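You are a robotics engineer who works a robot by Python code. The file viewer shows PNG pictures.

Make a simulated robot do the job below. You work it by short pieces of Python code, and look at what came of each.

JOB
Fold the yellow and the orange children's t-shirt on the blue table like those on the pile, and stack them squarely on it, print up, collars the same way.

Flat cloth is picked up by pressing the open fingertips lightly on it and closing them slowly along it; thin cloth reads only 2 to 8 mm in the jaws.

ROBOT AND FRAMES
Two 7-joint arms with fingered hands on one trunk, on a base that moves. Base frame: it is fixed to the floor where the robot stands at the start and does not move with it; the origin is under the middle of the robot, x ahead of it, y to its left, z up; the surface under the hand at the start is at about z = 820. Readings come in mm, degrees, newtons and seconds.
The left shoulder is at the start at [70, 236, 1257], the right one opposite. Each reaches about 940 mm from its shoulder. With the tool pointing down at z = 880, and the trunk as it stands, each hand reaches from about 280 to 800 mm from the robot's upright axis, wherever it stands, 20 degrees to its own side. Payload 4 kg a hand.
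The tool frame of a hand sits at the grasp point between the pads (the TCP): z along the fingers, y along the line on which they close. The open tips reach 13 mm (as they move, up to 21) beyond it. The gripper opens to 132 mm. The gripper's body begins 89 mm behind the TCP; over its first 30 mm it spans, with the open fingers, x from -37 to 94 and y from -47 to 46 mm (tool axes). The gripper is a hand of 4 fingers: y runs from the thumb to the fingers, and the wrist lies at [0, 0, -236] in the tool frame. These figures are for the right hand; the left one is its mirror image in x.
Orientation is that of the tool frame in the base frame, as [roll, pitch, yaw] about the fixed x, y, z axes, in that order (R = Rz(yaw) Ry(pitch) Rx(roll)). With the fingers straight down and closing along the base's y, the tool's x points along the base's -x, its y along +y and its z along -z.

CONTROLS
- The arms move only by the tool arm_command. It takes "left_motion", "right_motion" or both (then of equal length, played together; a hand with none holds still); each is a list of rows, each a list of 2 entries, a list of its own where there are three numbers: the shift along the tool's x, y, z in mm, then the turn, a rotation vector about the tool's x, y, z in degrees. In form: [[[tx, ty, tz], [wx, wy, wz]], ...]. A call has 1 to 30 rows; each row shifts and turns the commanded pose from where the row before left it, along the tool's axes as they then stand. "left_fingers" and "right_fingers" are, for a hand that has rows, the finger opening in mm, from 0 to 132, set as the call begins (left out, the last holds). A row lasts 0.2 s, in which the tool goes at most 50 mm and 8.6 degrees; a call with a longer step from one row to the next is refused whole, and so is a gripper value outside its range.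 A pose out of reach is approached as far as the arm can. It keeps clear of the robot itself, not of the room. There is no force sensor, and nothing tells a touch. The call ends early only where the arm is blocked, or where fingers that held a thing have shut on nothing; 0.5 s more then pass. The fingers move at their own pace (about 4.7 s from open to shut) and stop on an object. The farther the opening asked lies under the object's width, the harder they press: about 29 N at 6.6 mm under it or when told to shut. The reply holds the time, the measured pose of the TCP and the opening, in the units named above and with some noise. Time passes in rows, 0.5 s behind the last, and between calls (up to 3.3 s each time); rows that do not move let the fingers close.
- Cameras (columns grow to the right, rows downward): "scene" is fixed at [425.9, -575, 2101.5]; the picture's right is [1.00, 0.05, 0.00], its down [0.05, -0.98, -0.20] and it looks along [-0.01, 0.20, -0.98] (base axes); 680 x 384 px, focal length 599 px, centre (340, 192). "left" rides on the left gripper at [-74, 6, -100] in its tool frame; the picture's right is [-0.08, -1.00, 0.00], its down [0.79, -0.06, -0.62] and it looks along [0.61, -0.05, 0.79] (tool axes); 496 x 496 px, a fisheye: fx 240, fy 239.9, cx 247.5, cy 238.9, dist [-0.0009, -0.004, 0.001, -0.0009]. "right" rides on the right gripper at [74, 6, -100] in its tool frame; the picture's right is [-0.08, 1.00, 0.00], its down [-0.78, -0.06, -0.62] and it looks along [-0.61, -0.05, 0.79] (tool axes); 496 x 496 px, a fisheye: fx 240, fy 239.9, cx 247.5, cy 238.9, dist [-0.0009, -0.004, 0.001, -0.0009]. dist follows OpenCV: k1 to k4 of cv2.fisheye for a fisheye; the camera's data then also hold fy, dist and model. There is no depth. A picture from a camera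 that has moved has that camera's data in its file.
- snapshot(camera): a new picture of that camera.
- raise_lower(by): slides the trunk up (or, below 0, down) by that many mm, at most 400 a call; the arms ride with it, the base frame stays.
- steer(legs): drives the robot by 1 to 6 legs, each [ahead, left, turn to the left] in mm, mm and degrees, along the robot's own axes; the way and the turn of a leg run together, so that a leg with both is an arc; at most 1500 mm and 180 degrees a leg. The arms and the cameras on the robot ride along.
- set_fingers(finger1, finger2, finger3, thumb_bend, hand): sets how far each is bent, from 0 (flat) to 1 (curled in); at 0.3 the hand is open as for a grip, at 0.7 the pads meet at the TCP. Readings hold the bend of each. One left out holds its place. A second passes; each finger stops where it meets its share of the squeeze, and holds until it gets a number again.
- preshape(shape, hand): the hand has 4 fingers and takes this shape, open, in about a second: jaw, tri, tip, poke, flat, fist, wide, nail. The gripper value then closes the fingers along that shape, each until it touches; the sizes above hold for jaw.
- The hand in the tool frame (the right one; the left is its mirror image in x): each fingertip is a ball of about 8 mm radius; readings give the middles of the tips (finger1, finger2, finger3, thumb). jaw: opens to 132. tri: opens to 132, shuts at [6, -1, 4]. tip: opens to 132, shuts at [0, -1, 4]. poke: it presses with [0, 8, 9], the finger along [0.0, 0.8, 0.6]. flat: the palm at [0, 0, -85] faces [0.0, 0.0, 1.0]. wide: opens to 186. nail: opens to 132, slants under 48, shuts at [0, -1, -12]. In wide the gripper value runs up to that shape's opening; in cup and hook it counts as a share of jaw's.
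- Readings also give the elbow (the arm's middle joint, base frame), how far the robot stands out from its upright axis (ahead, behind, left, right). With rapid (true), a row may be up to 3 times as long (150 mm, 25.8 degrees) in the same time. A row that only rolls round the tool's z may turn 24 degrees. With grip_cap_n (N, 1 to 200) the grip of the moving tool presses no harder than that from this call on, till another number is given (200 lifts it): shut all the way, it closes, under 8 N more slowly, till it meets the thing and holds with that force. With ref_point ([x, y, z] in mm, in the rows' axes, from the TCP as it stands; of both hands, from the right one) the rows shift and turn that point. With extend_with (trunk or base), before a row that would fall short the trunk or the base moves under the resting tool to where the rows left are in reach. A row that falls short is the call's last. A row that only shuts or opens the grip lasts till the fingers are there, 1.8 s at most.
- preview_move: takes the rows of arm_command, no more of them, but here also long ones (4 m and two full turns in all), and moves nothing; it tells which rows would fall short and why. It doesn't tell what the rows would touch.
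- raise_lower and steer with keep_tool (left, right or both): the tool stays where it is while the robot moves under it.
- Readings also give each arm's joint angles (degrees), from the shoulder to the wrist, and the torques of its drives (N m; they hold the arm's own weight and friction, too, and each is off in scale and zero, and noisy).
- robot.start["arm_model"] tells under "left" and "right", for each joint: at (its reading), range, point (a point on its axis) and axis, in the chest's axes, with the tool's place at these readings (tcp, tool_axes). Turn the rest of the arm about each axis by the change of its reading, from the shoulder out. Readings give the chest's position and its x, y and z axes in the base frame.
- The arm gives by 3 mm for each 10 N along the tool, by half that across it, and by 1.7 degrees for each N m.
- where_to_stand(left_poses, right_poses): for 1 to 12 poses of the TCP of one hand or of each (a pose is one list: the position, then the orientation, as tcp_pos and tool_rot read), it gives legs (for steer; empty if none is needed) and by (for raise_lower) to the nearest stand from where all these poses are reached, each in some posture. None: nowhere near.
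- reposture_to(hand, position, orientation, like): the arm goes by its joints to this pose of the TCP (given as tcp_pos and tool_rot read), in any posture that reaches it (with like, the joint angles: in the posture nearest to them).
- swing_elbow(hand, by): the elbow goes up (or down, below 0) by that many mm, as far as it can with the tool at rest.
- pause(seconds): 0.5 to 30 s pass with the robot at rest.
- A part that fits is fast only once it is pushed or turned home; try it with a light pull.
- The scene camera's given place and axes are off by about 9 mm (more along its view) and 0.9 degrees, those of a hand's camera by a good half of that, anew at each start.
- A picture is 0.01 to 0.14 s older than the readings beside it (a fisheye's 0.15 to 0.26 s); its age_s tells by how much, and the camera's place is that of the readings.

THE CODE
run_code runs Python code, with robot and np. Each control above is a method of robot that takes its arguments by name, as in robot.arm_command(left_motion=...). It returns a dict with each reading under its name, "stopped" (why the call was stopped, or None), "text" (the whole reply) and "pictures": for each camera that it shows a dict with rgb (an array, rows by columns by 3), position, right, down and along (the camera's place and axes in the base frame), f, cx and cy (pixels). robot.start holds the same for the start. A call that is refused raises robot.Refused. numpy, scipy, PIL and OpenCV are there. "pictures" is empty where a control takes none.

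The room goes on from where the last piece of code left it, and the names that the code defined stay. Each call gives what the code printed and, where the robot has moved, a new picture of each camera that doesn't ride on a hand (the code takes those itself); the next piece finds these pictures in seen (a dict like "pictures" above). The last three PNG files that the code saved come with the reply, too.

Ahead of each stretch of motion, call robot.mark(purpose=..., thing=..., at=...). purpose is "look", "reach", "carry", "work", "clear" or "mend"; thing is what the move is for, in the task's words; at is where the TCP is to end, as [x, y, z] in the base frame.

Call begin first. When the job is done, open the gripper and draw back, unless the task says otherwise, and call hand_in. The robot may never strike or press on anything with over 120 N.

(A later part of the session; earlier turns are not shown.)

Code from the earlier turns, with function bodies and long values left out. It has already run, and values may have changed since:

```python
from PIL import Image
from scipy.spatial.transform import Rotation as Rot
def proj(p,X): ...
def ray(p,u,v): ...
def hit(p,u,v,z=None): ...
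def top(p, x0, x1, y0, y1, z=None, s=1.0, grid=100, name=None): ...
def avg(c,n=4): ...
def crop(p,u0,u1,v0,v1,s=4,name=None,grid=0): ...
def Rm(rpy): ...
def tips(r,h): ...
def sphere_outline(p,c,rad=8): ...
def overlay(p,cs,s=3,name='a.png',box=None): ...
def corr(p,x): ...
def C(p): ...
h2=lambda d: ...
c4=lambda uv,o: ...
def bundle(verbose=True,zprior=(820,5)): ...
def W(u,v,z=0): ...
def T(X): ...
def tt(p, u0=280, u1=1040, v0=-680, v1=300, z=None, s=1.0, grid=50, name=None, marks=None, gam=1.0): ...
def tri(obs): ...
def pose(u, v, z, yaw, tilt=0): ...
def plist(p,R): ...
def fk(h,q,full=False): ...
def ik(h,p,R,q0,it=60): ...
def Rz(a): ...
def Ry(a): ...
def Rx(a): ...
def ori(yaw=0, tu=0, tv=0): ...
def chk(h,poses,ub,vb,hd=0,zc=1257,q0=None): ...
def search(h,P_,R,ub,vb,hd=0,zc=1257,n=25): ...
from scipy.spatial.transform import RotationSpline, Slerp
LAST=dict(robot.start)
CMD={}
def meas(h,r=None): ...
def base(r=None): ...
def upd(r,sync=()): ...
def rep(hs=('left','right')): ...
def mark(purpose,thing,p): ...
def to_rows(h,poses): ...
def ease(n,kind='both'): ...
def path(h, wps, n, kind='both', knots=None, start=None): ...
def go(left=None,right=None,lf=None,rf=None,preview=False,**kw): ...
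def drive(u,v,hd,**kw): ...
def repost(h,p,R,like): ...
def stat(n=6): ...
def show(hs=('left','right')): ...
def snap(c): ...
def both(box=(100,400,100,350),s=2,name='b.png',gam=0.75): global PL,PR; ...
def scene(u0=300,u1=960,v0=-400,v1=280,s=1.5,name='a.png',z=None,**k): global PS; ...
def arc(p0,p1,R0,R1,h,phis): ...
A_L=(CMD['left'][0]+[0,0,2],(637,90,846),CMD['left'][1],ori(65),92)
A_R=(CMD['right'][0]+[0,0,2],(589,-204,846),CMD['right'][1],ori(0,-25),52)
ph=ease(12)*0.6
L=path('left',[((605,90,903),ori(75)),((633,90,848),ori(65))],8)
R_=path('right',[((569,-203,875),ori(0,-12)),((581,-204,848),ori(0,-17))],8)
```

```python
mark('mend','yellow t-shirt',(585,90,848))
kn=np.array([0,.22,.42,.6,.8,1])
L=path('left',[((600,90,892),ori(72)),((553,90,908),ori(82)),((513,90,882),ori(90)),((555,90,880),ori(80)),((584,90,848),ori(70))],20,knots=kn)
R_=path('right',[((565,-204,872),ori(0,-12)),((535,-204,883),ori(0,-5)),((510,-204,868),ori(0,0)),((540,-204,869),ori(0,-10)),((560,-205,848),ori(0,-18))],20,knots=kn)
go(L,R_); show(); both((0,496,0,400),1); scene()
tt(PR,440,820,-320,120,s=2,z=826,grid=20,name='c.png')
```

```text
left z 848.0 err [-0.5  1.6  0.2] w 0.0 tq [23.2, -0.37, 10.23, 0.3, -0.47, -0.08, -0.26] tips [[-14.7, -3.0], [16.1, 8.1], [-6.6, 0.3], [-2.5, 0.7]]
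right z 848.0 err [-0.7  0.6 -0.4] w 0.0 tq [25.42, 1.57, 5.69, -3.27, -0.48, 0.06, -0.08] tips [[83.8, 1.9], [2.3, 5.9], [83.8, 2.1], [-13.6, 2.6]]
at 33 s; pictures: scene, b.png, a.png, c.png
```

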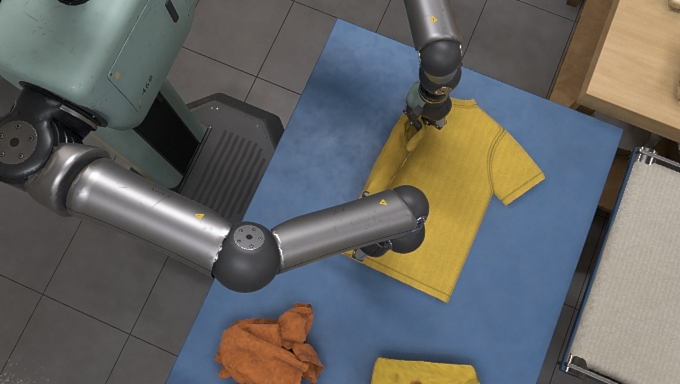

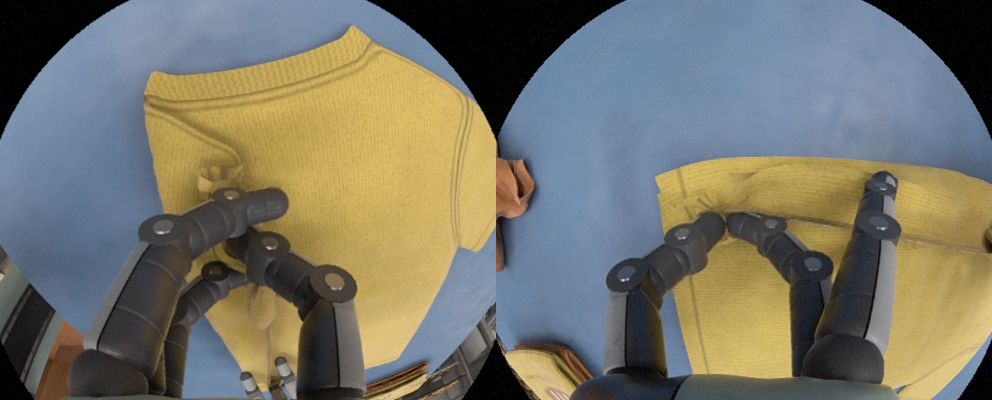

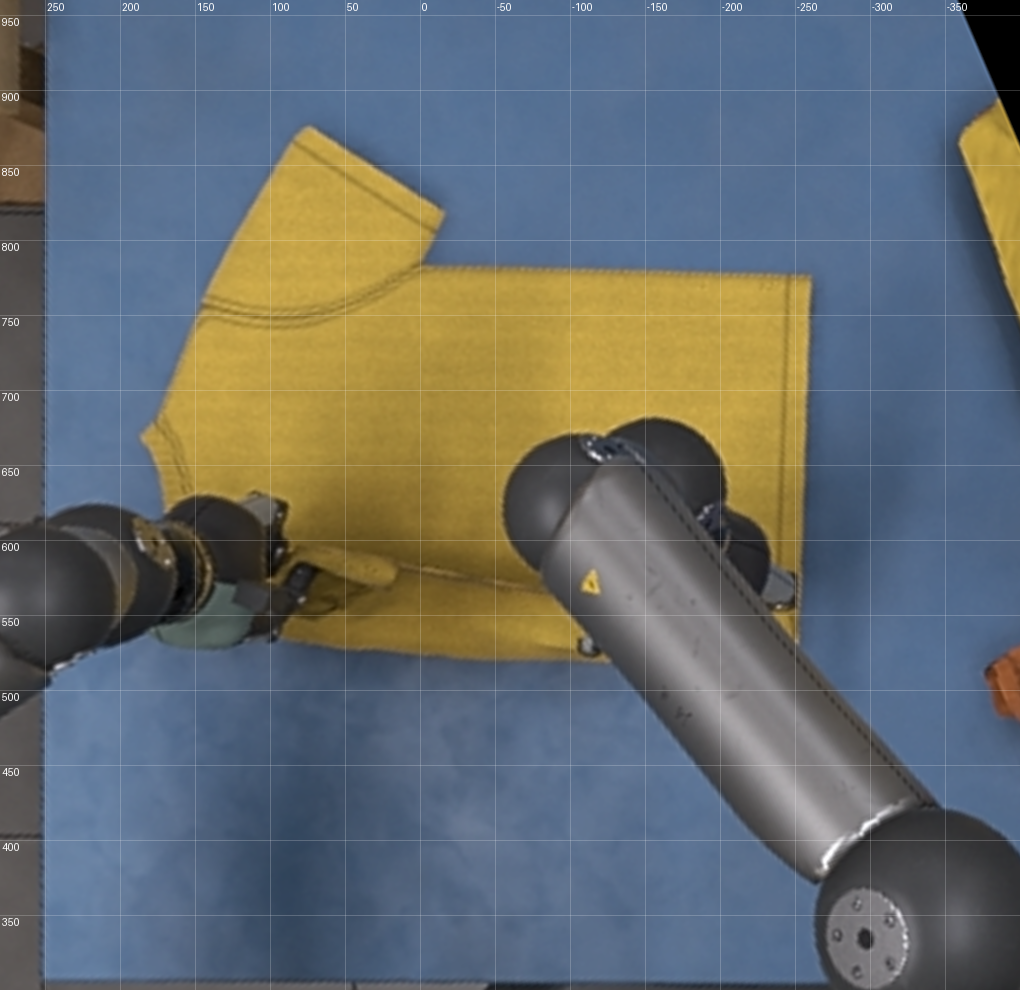

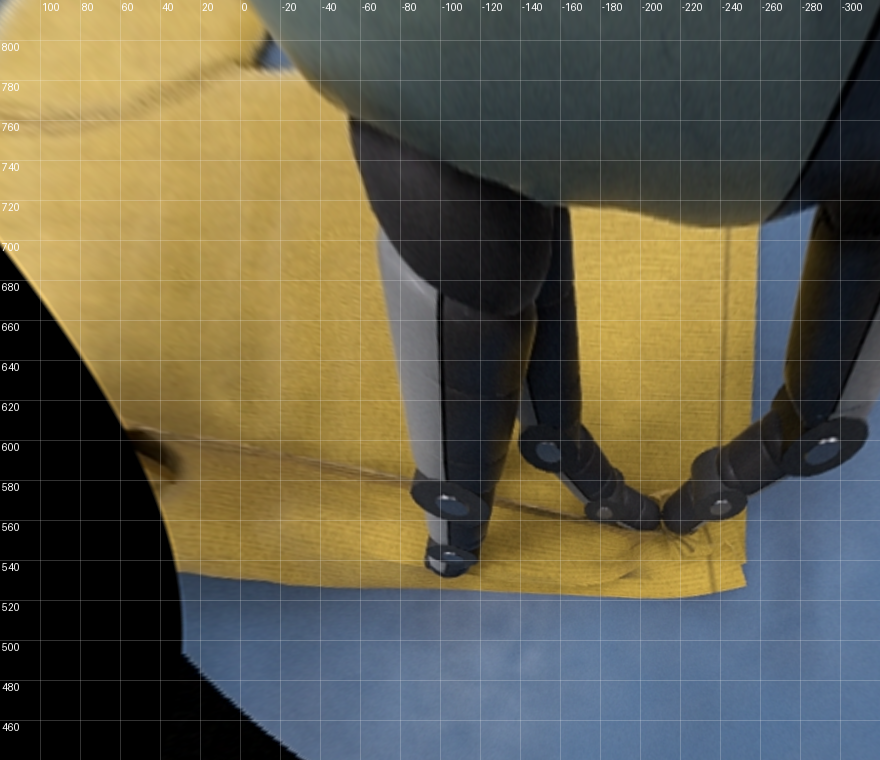

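```python
PL=snap('left'); tt(PL,480,760,-60,220,s=3.2,z=827,grid=20,name='a.png',gam=0.8); crop(PL,110,350,50,350,3,'b.png')
```

```text
at 33 s; pictures: a.png, b.png
```

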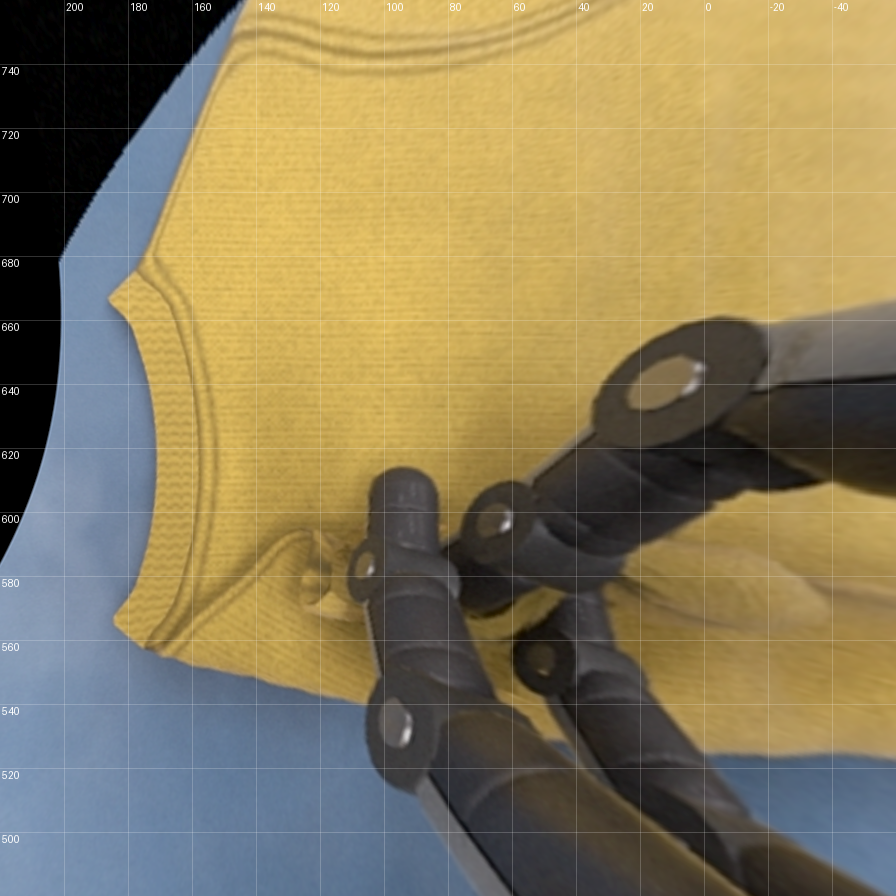

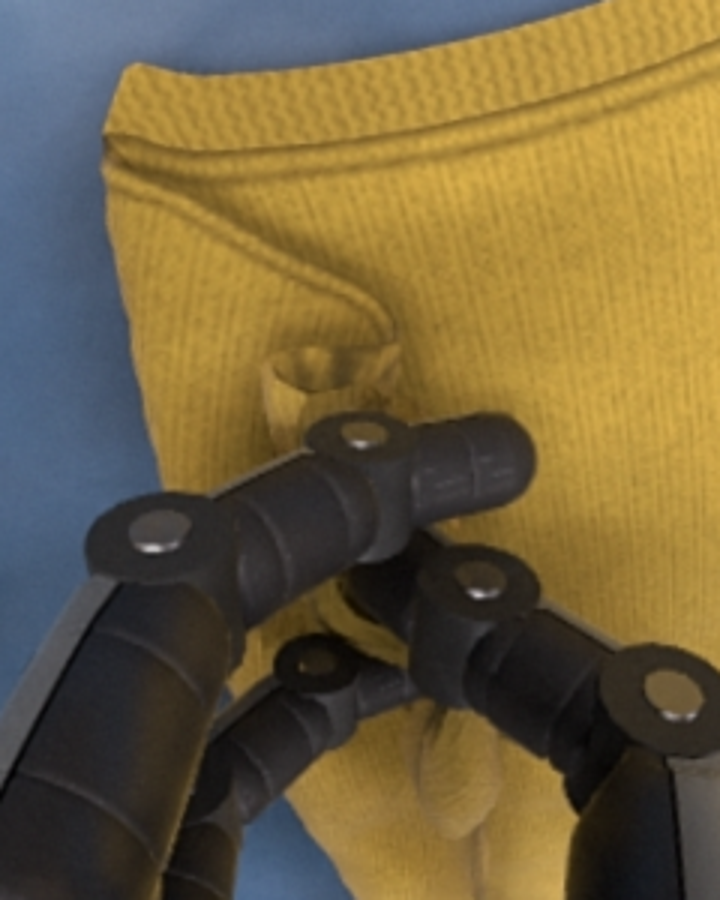

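```python
mark('mend','yellow t-shirt',(580,98,848))
L=path('left',[((545,93,895),ori(85)),((490,95,885),ori(100)),((448,95,852),ori(110))],11)
go(L); show(['left']); scene(); PL=snap('left'); crop(PL,60,440,30,380,2,'b.png')
```

```text
left z 852.0 err [-1.   0.9  0.2] w 0.0 tq [17.6, 0.24, 9.42, 1.86, -1.23, 0.37, -0.22] tips [[-14.7, -3.0], [16.1, 8.1], [-6.7, 0.1], [-1.4, -0.5]]
at 36 s; pictures: scene, a.png, b.png
```

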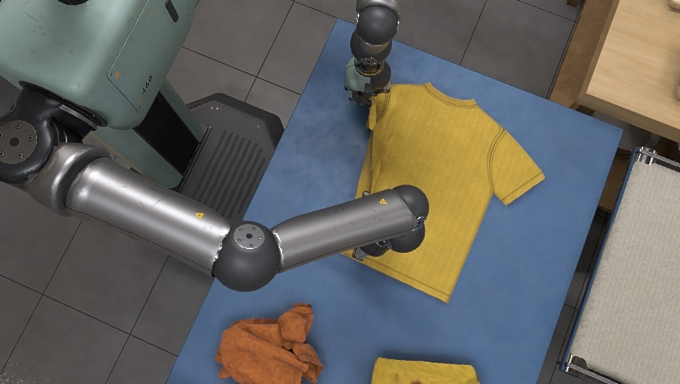

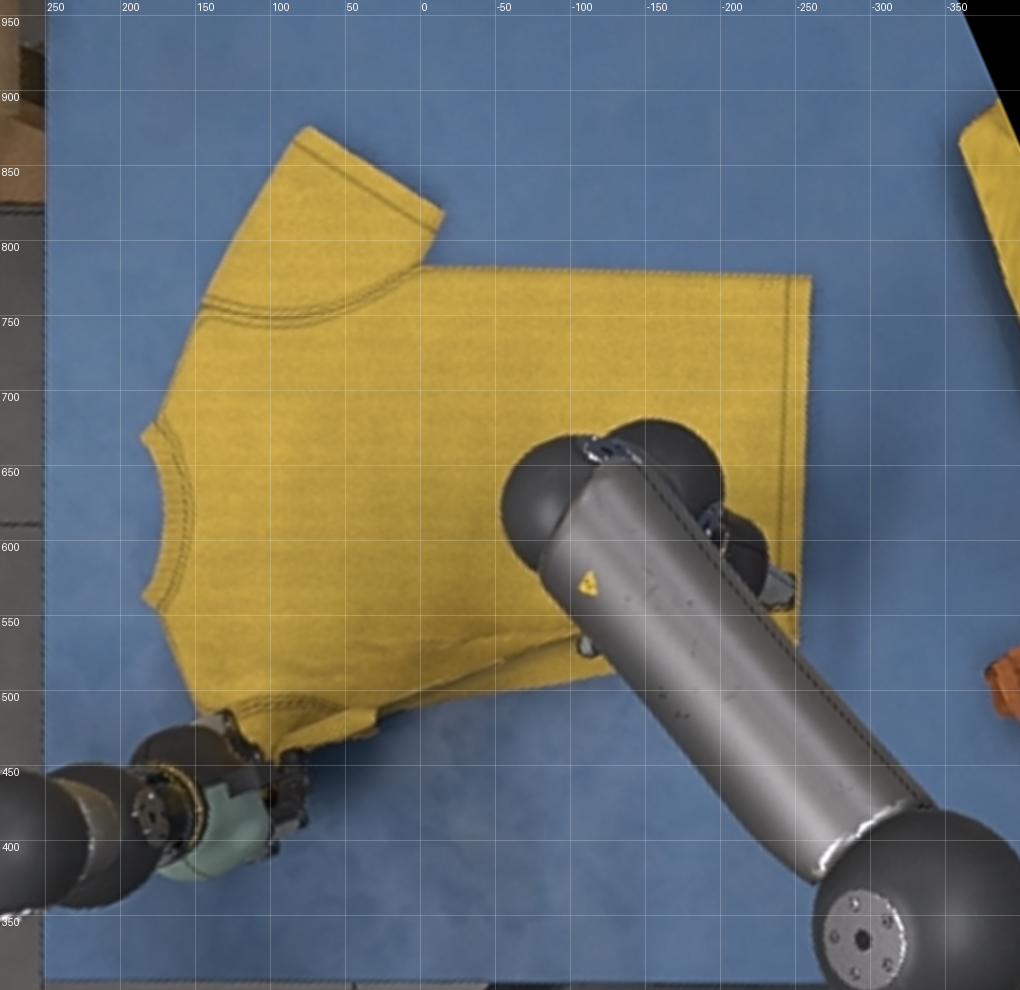

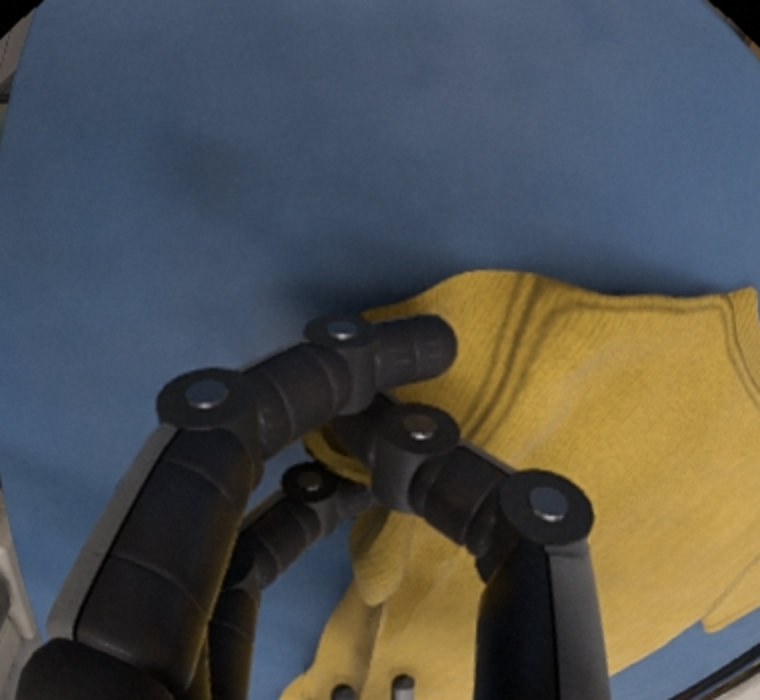

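```python
mark('work','yellow t-shirt',(582,103,848))
L=path('left',[((480,99,880),ori(103)),((530,103,890),ori(92)),((582,103,850),ori(80))],11)
go(L); show(['left']); scene(); PL=snap('left'); tt(PL,480,760,-60,220,s=3.2,z=827,grid=20,name='b.png',gam=0.8)
```

```text
left z 850.0 err [-0.8  1.2 -0.2] w 0.0 tq [21.94, -0.31, 10.18, 0.26, -0.47, -0.29, -0.19] tips [[-14.7, -3.0], [16.1, 8.1], [-6.7, 0.1], [-1.4, -0.5]]
at 38 s; pictures: scene, a.png, b.png
```

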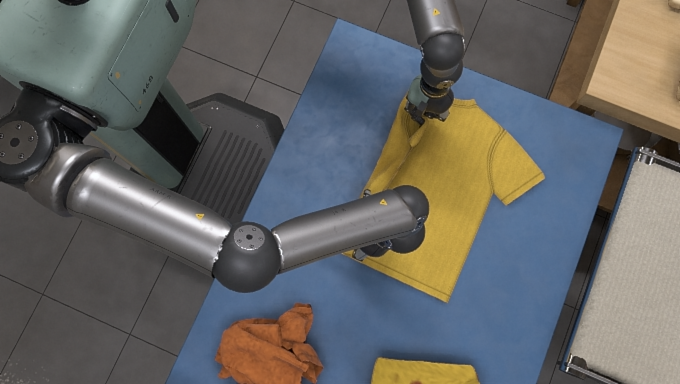

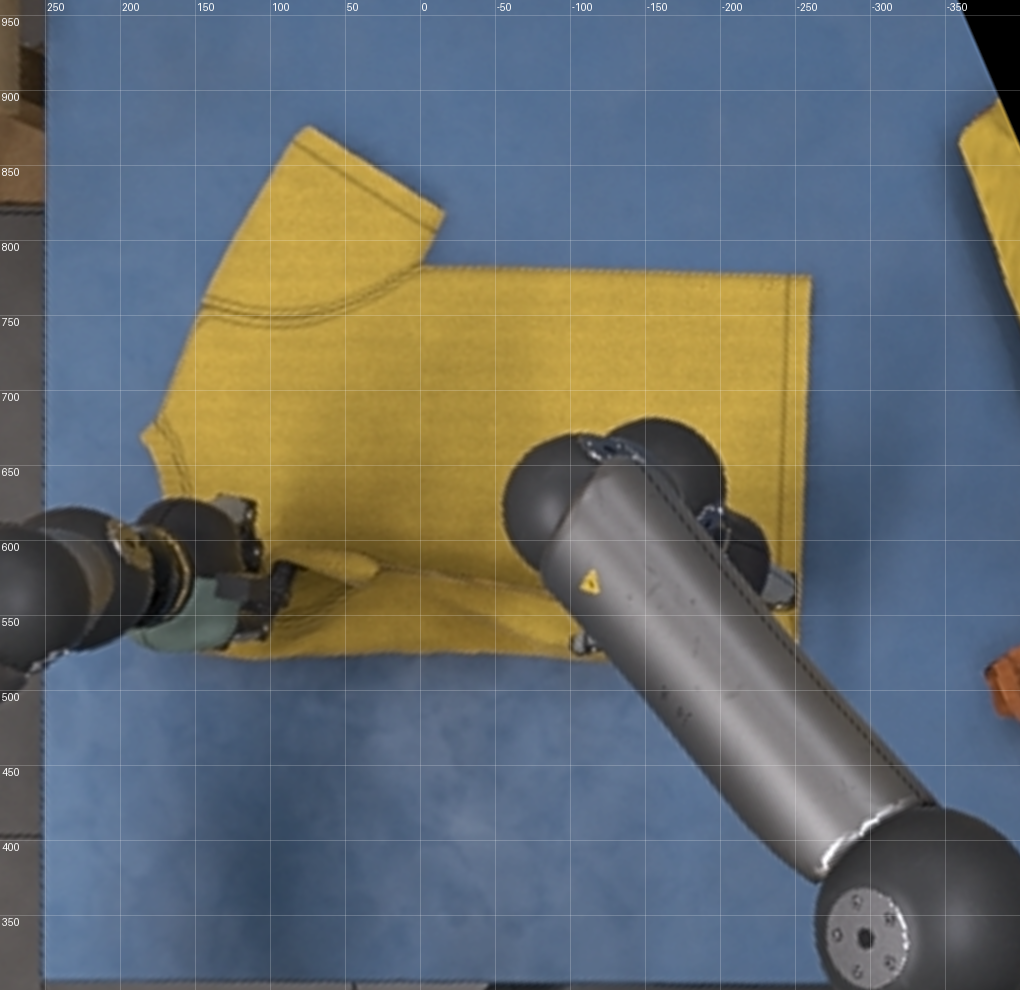

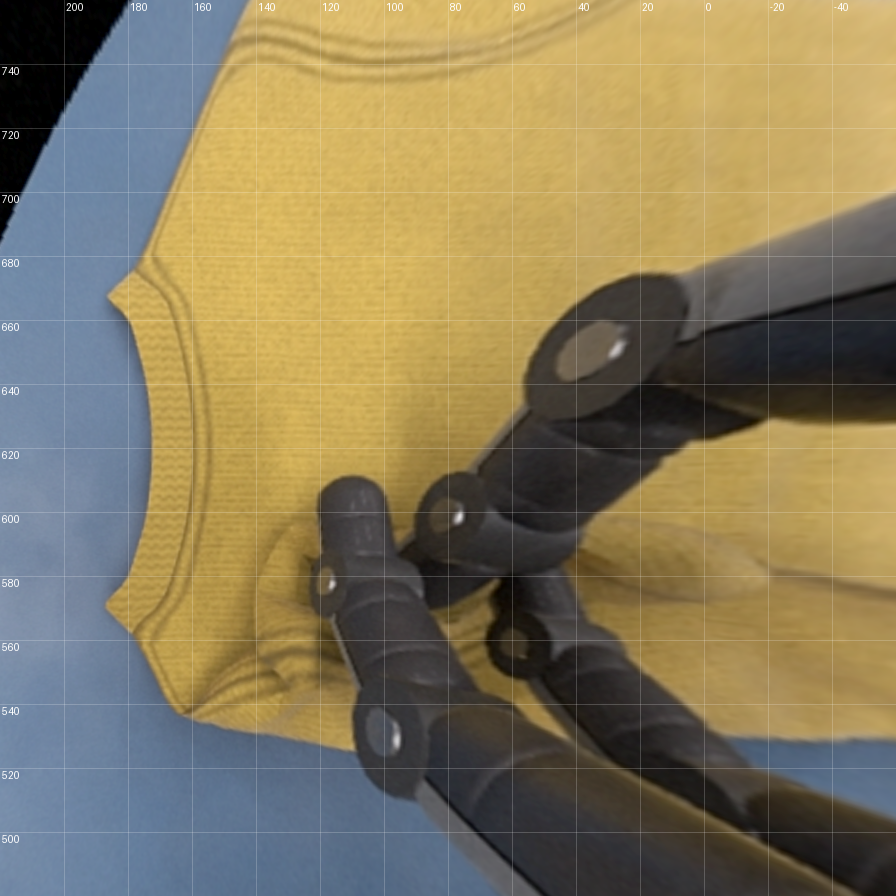

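```python
mark('clear','yellow t-shirt',(700,95,920))
L=path('left',[((590,103,850),None),((615,100,852),None),((660,97,862),None),((700,95,920),ori(70))],16,knots=np.array([0,.25,.5,.72,1]),kind='lin')
R_=path('right',[((562,-205,849),None),((572,-206,853),None),((590,-210,875),ori(0,-8)),((630,-215,920),ori(0,5))],16,knots=np.array([0,.25,.5,.72,1]),kind='lin')
go(L,R_,lf=40,rf=40); show(); both((0,496,0,400),1); scene()
```

```text
left z 920.0 err [-1.8  2.2 -0.1] w 40.8 tq [26.02, -0.83, 8.25, -2.94, -0.11, 0.07, -0.37] tips [[27.7, 5.0], [28.5, 4.9], [28.5, 5.5], [-30.3, 2.7]]
right z 920.0 err [-1.   0.3 -0.2] w 40.6 tq [23.74, 0.45, 7.33, -3.42, 0.14, -0.07, -0.05] tips [[99.4, -9.1], [28.1, 5.6], [102.9, -12.4], [-30.6, 4.6]]
at 43 s; pictures: scene, b.png, a.png
```

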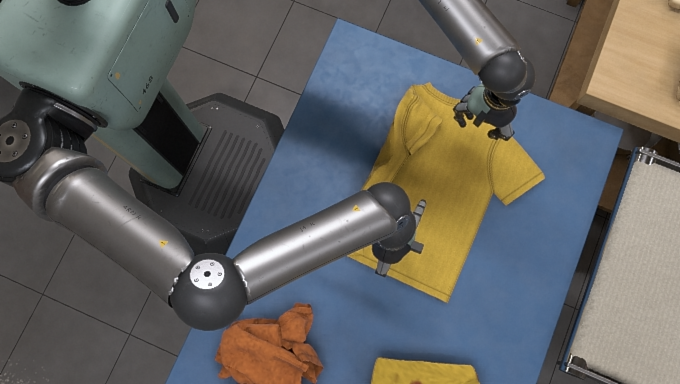

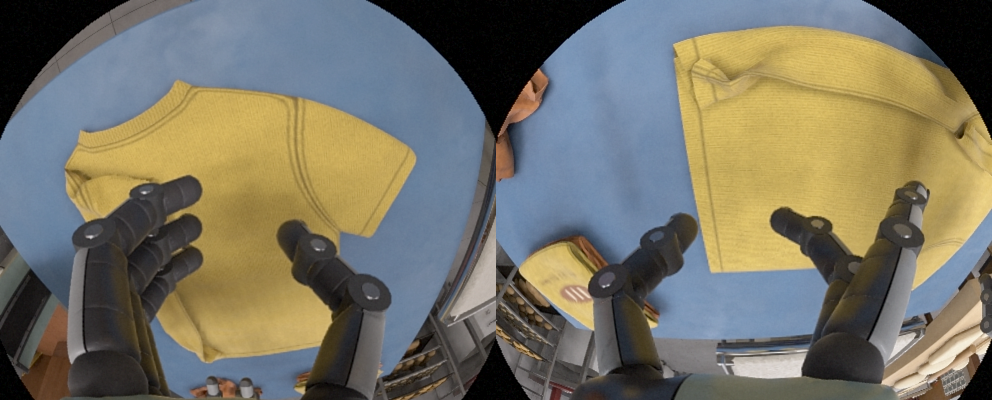

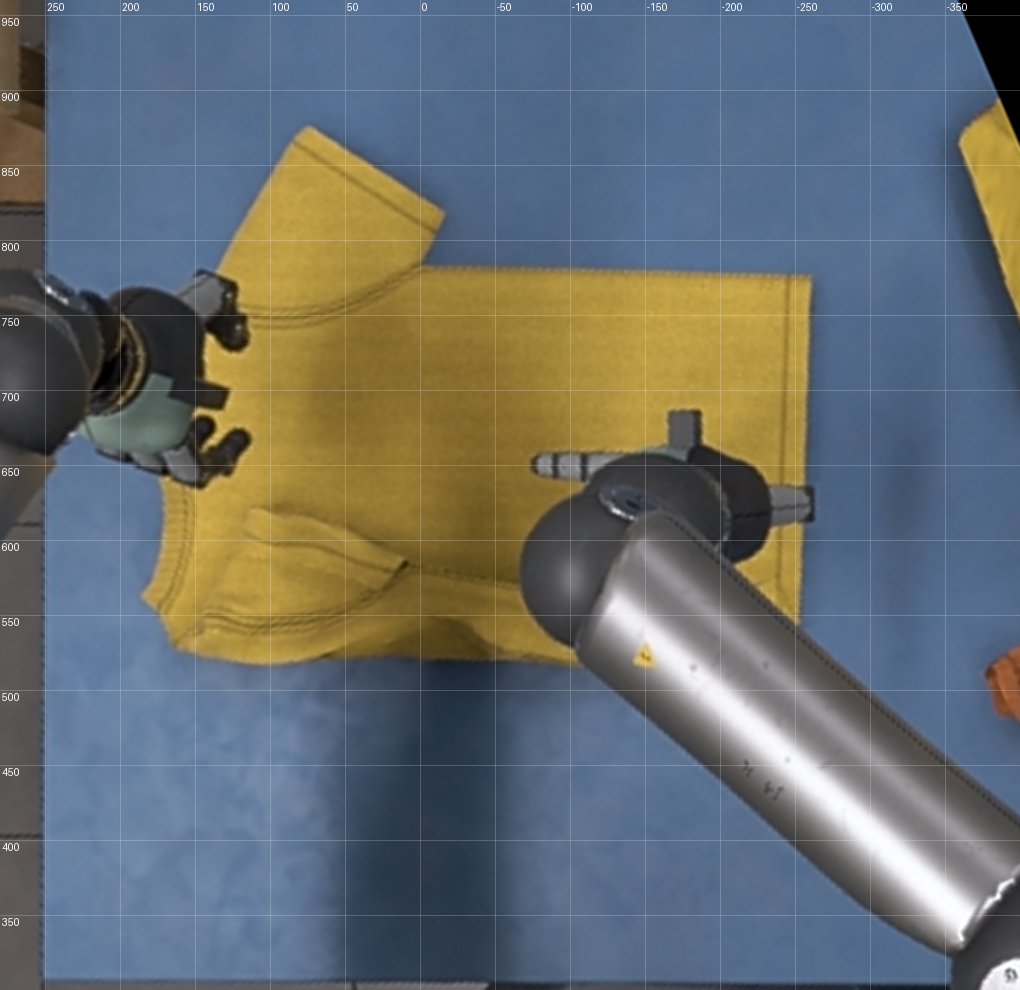

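```python
PR=avg('right',3); tt(PR,490,680,-280,40,s=3.5,z=827,grid=20,name='b.png',gam=0.9); scene(490,680,-60,220,s=4,z=828,grid=20)
```

```text
at 43 s; pictures: b.png, a.png
```

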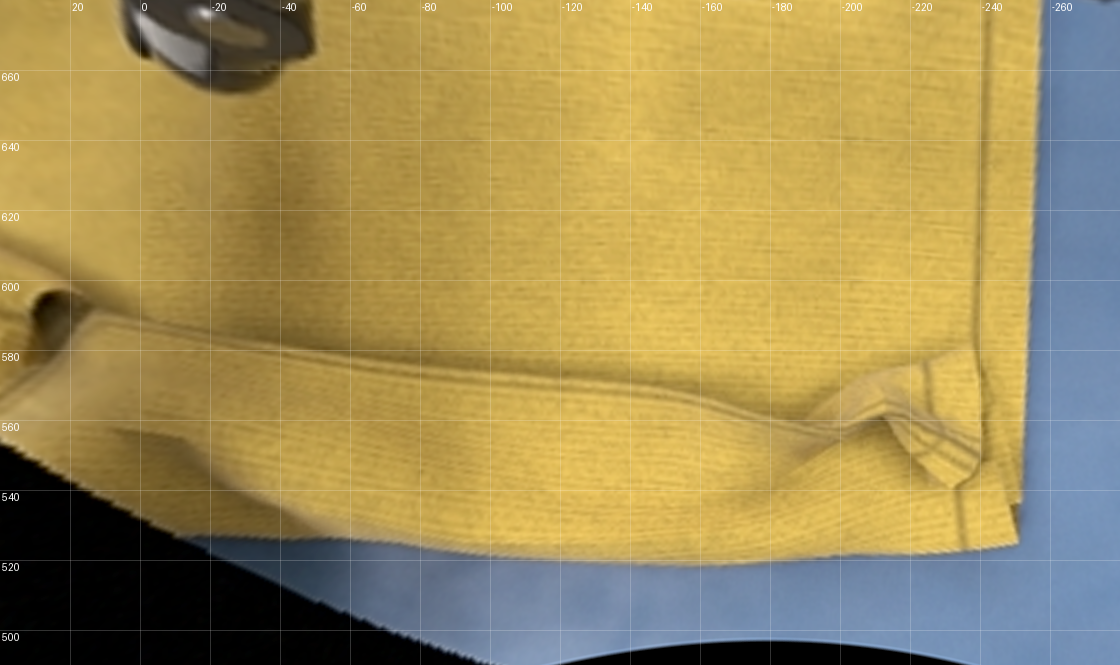

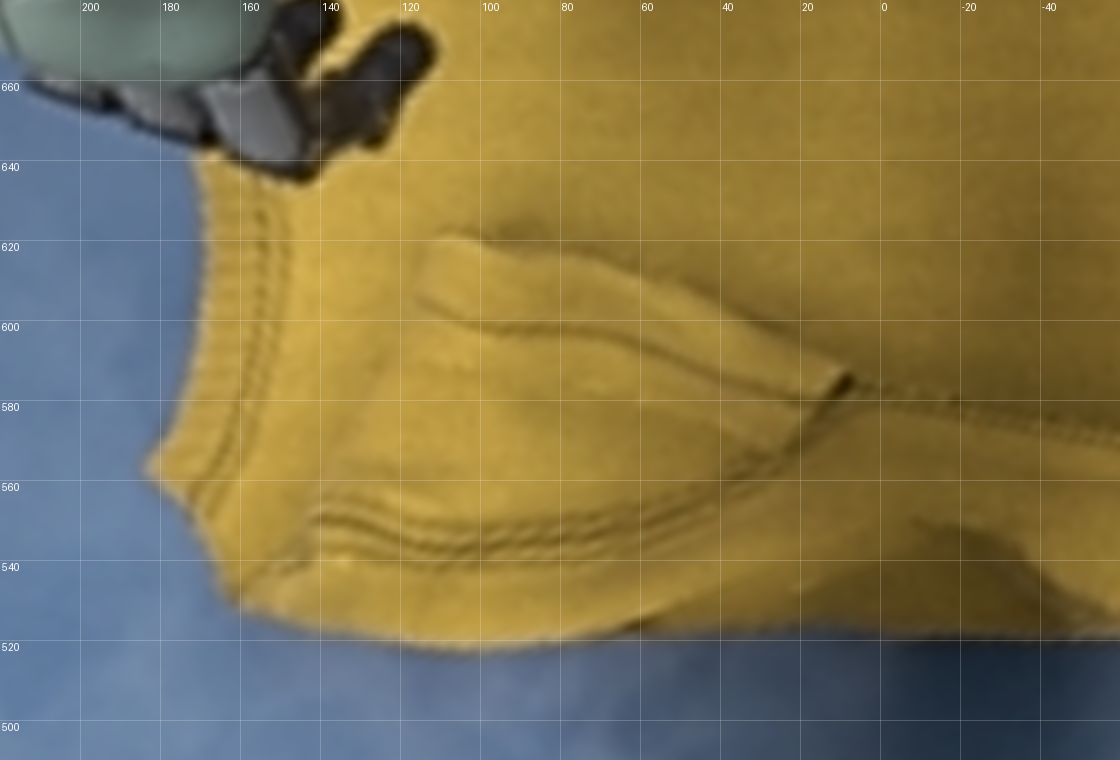

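```python
mark('reach','yellow t-shirt',(850,95,920))
upd(robot.preshape(shape='tip',hand='left'))
drive(162,-97,0); rep()
both((0,496,0,400),1); scene()
print(chk('left',[((838,82,832),ori(60))],*base()[:2],q0=LAST['left_joint angles']),chk('right',[((767,-224,833),ori(0,-10)),((650,-205,850),ori(0,50,12))],*base()[:2],q0=LAST['right_joint angles']))
```

```text
t 46.3 base [ 159.1 -102.1   -0.3] chest z 1256.4
left [846.   95.2 919. ] err [0. 0. 0.] rot err [0. 0. 0.] w 132.0 bend [0.0, 0.3, 0.02, 0.29] 
   tips [[-23.0, 103.0, -13.0], [0.3, 74.0, 4.8], [23.8, 102.2, -11.8], [-1.0, -75.8, 4.4]] 
   q [101.5, 12.8, -127.7, 53.3, -67.0, 29.3, -66.9] tq [27.07, -0.11, 7.48, -2.39, -0.31, 0.11, -0.19]
right [ 776.5 -216.3  918.9] err [0. 0. 0.] rot err [0. 0. 0.] w 40.6 bend [0.03, 0.58, 0.0, 0.58] 
   tips [[22.8, 99.4, -9.1], [-0.1, 28.1, 5.6], [-23.1, 102.9, -12.4], [0.3, -30.6, 4.6]] 
   q [102.8, 17.8, -116.3, 80.8, -67.3, 11.0, 63.2] tq [24.81, 1.24, 7.49, -3.0, 0.09, -0.2, -0.03]
[([87, 8, -116, 38, -70, 19, -86], 0, 0, 14, [572, 159, 1223])] [([89, 5, -121, 49, -73, 27, 45], 0, 0, 11, [574, -341, 1239]), ([59, 48, -114, 127, 32, -65, -10], 0, 0, 17, [435, -576, 1117])]
at 46 s; pictures: scene, b.png, a.png
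```

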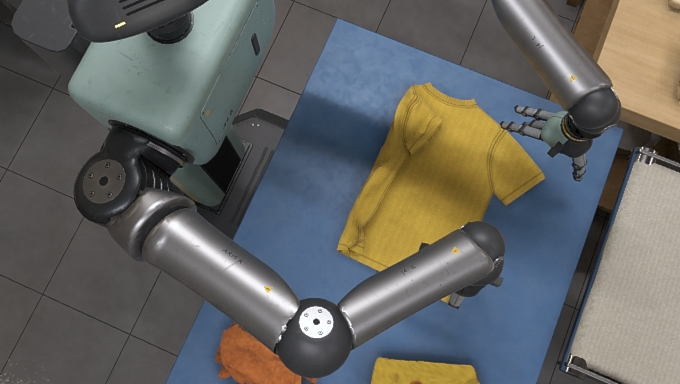

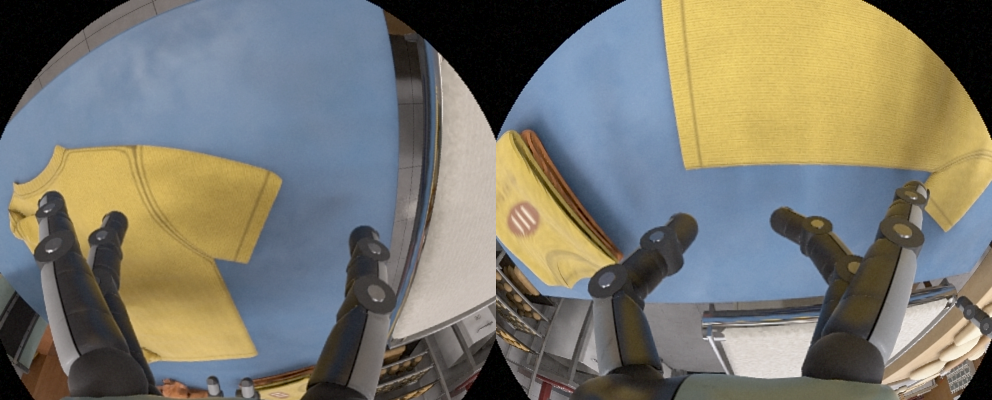

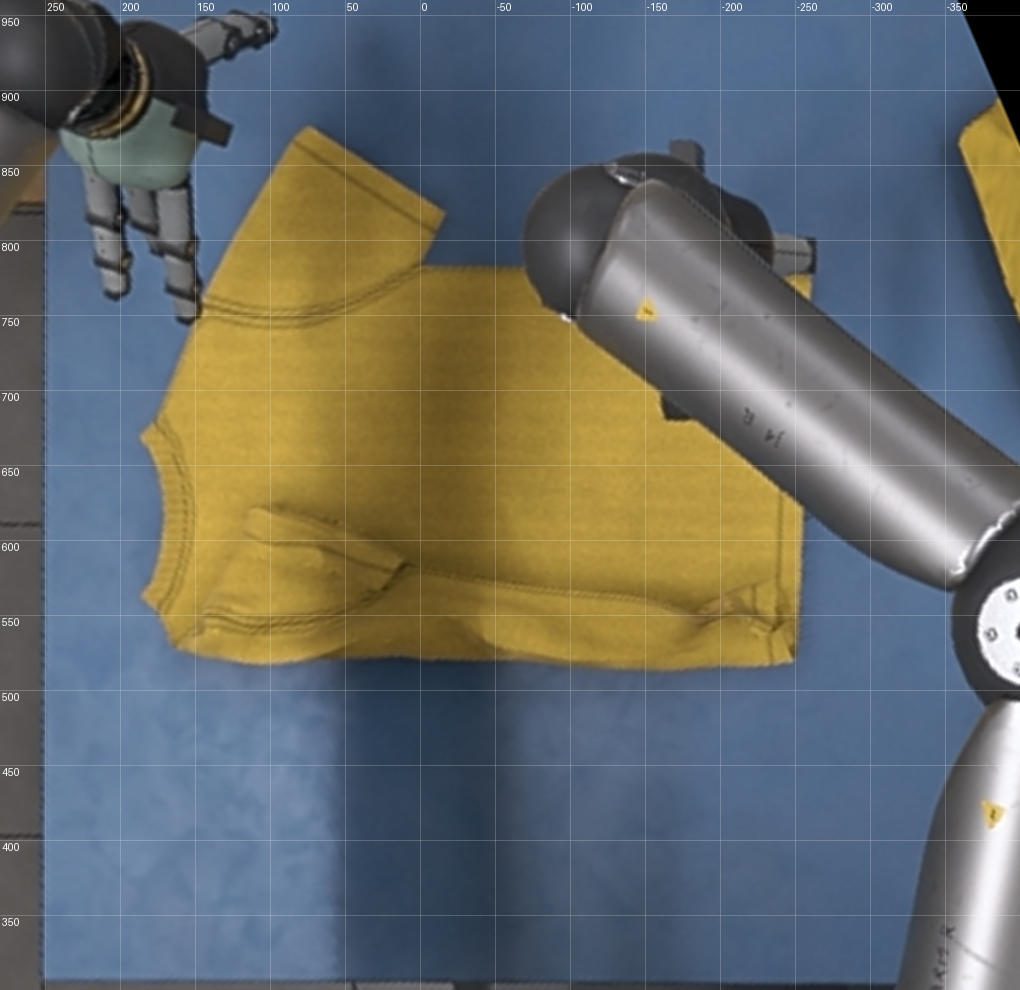

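```python
print('tip',T(hit(C(PL),281,175,z=825)).round(0),'low',T(hit(C(PL),248,263,z=825)).round(0),'hem',T(hit(C(PR),686-496,168,z=824)).round(0))
def settle(hs,want=2.8,tol=0.9,maxit=3,step=4):
    for i in range(maxit):
        mv={}
        for h in hs:
            e=meas(h)[0][2]-CMD[h][0][2]
            if e<want-tol: mv[h]=[(CMD[h][0]-[0,0,min(step,want-e+(1.0 if e<0.7 else 0.3))],CMD[h][1])]
        if not mv: break
        go(**mv); show(hs)
mark('reach','yellow t-shirt',(838,82,832))
L=path('left',[((838,82,865),ori(60)),((838,82,832.5),ori(60))],18)
R_=path('right',[((768,-224,865),ori(0,-8)),((767,-224,834.5),ori(0,-8))],18)
go(L,R_,lf=40); show(); settle(['left','right']); both(s=2)
```

```text
tip [879.  83. 825.] low [824. -11. 825.] hem [ 781. -261.  824.]
left z 832.5 err [-0.2 -0.5  0.8] w 40.4 tq [25.33, -1.43, 7.53, -2.1, -0.13, 0.21, -0.18] tips [[103.0, -13.0], [28.2, 5.4], [100.9, -10.6], [-29.7, 4.2]]
right z 834.5 err [-0.2  0.5  3.6] w 41.1 tq [22.81, 0.74, 4.17, -3.17, 0.07, -0.2, -0.08] tips [[99.4, -9.1], [28.1, 5.6], [102.9, -12.4], [-30.6, 4.6]]
left z 830.2 err [-0.8 -0.2  2.5] w 40.4 tq [24.98, -1.12, 7.15, -1.26, -0.33, 0.17, -0.26] tips [[103.0, -13.0], [28.2, 5.4], [100.9, -10.6], [-29.7, 4.2]]
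right z 834.5 err [-0.2  0.4  3.9] w 39.9 tq [21.79, 0.88, 4.27, -3.3, 0.14, -0.17, -0.09] tips [[99.4, -9.1], [28.1, 5.6], [102.9, -12.4], [-30.6, 4.6]]
at 52 s; pictures: scene, b.png
```

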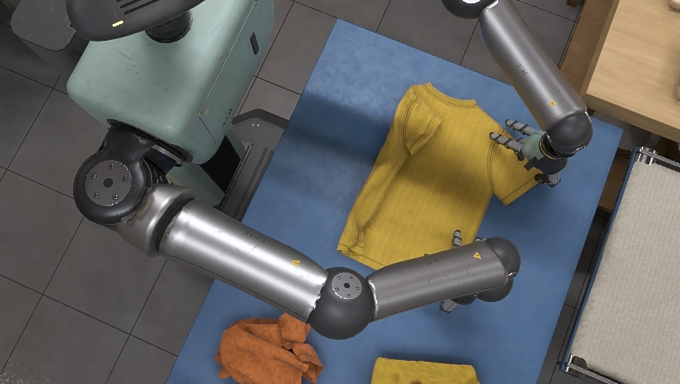

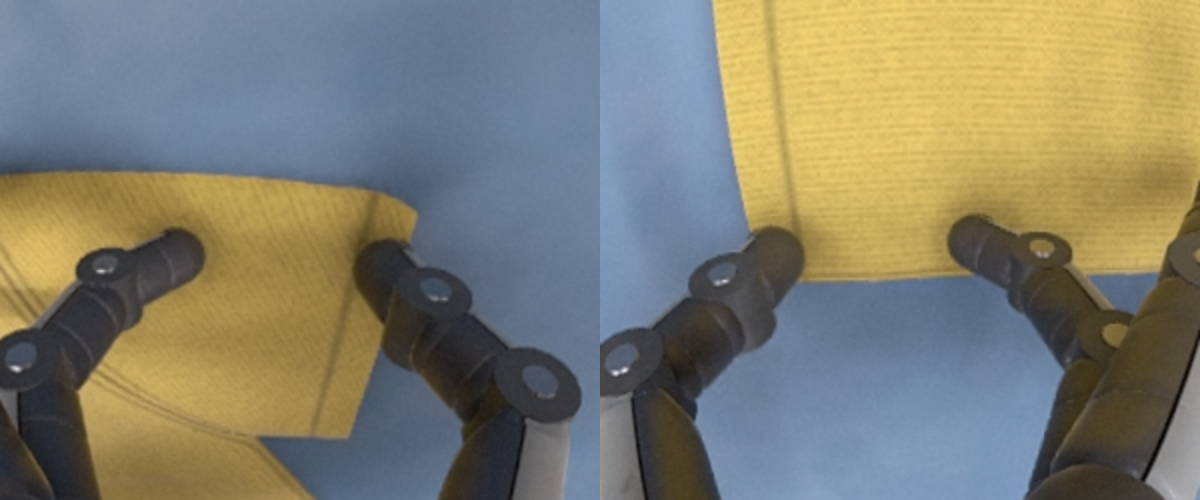

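```python
def pinch(shifts,n=8,cap=None):
    mv={}; kw={}
    for h,d in shifts.items():
        p,R=CMD[h]; mv[h]=[(p+np.array(d,float)*min(1,(i+1)/6),R) for i in range(n)]; kw[h[0]+'f']=0
    if cap: kw['grip_cap_n']=cap
    go(**mv,**kw); show(list(shifts))
mark('work','yellow t-shirt',(620,100,850))
pinch({'left':np.array([-0.863,0.505,0])*19,'right':[0,19,0.7]}); both(s=2)
```

```text
left z 830.2 err [-1.2 -0.6  3.1] w 0.0 tq [22.96, -0.91, 6.64, -0.87, -0.42, 0.03, -0.25] tips [[103.0, -13.0], [9.3, 6.1], [100.9, -10.6], [-10.7, 4.5]]
right z 835.2 err [ 0.3 -0.1  3.8] w 1.1 tq [22.07, 0.58, 4.57, -2.48, 0.12, 0.16, -0.09] tips [[99.4, -9.1], [8.6, 5.9], [102.9, -12.4], [-11.6, 3.5]]
at 55 s; pictures: scene, b.png
```

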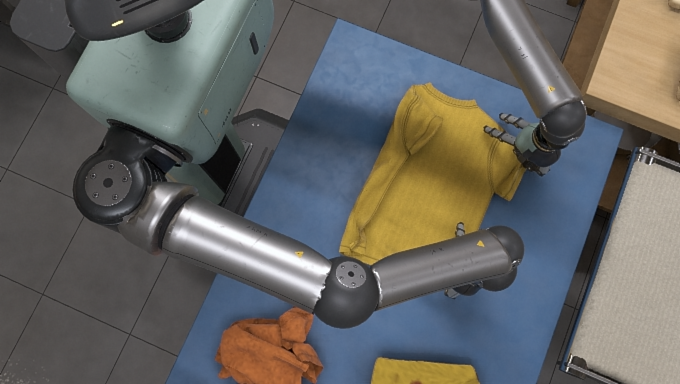

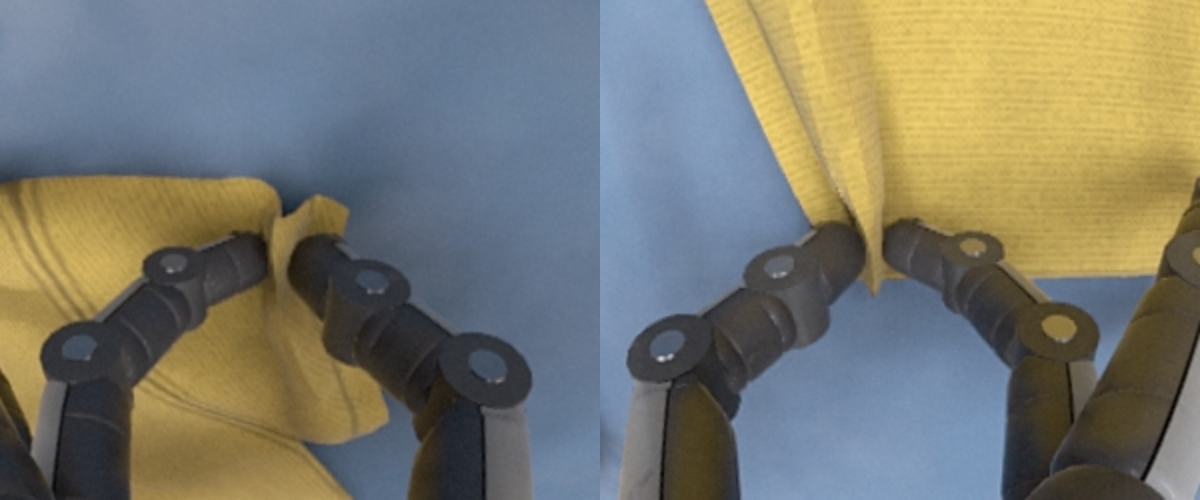

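```python
ph=ease(16)
L=arc(CMD['left'][0]+[0,0,3],(628,103,856),CMD['left'][1],ori(108,-8),72,ph)
R_=arc(CMD['right'][0]+[0,0,3],(660,-206,852),CMD['right'][1],ori(0,33,13),44,ph)
go(L,R_); show(); both((0,496,0,400),1); scene()
```

```text
left z 856.0 err [0.2 0.2 0.5] w 0.1 tq [20.51, -1.97, 10.73, 0.99, -0.48, 0.41, -0.13] tips [[78.8, 2.8], [7.4, 5.6], [77.2, 3.1], [-9.4, 3.9]]
right z 852.0 err [-0.7  0.   0.5] w 0.6 tq [17.85, 0.23, 7.07, 1.27, 0.83, -0.45, -0.05] tips [[77.7, 4.9], [7.5, 5.7], [77.1, 4.1], [-9.6, 3.2]]
at 59 s; pictures: scene, b.png, a.png
```

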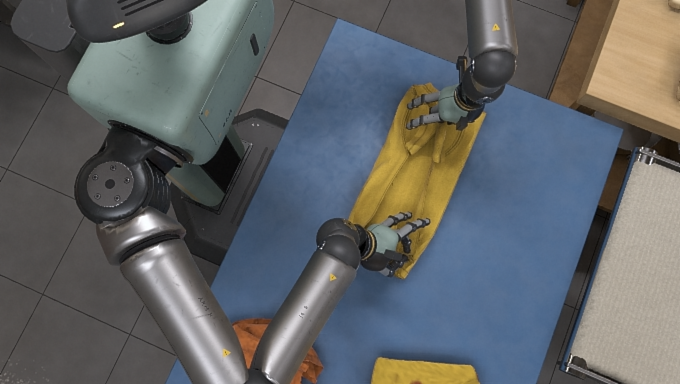

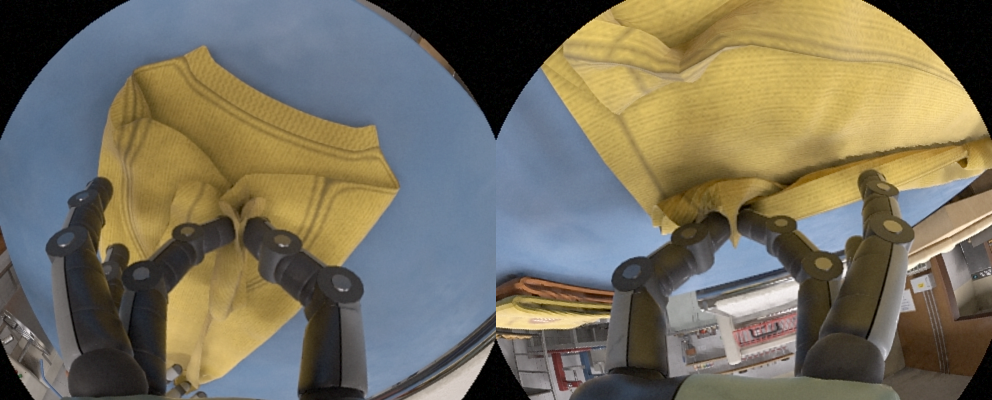

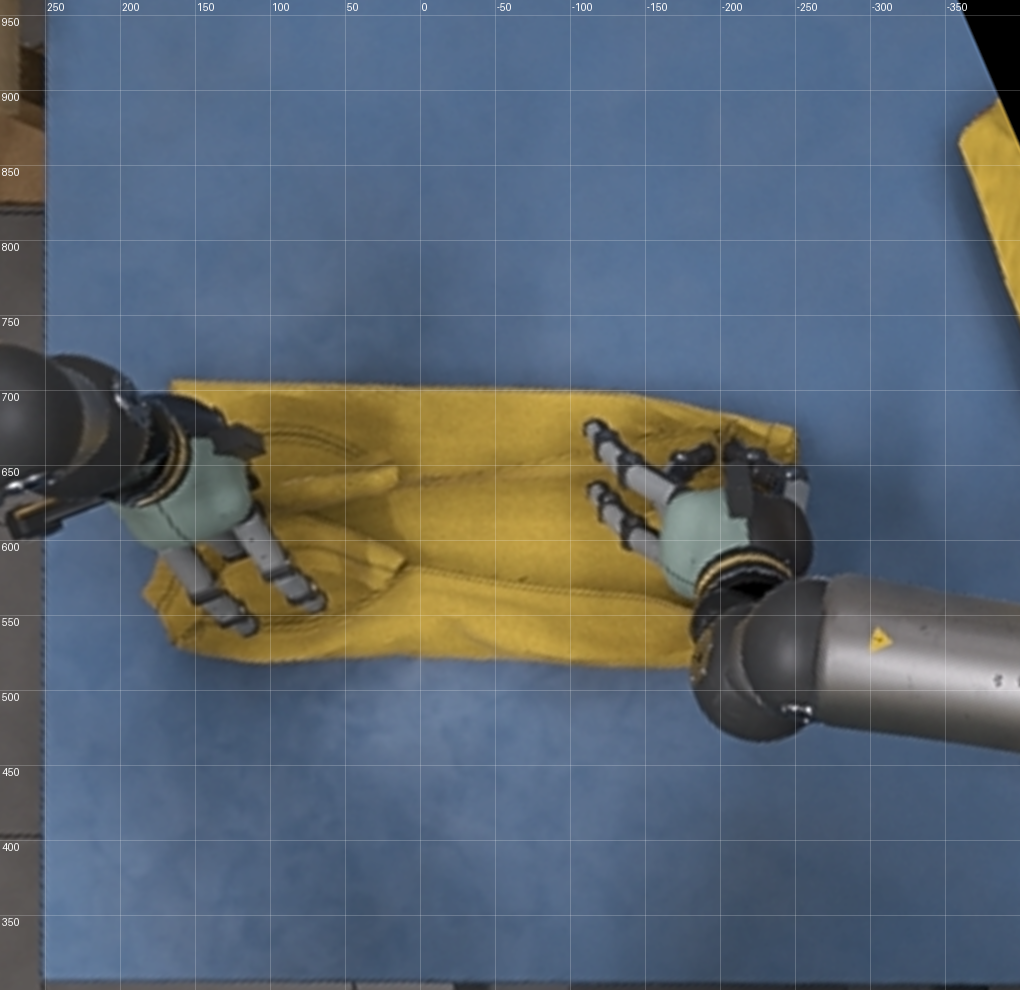

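```python
PR=avg('right',3); crop(PR,120,440,110,290,4,'b.png'); scene(600,740,-290,-90,s=5,z=830,grid=20)
```

```text
at 59 s; pictures: b.png, a.png
```

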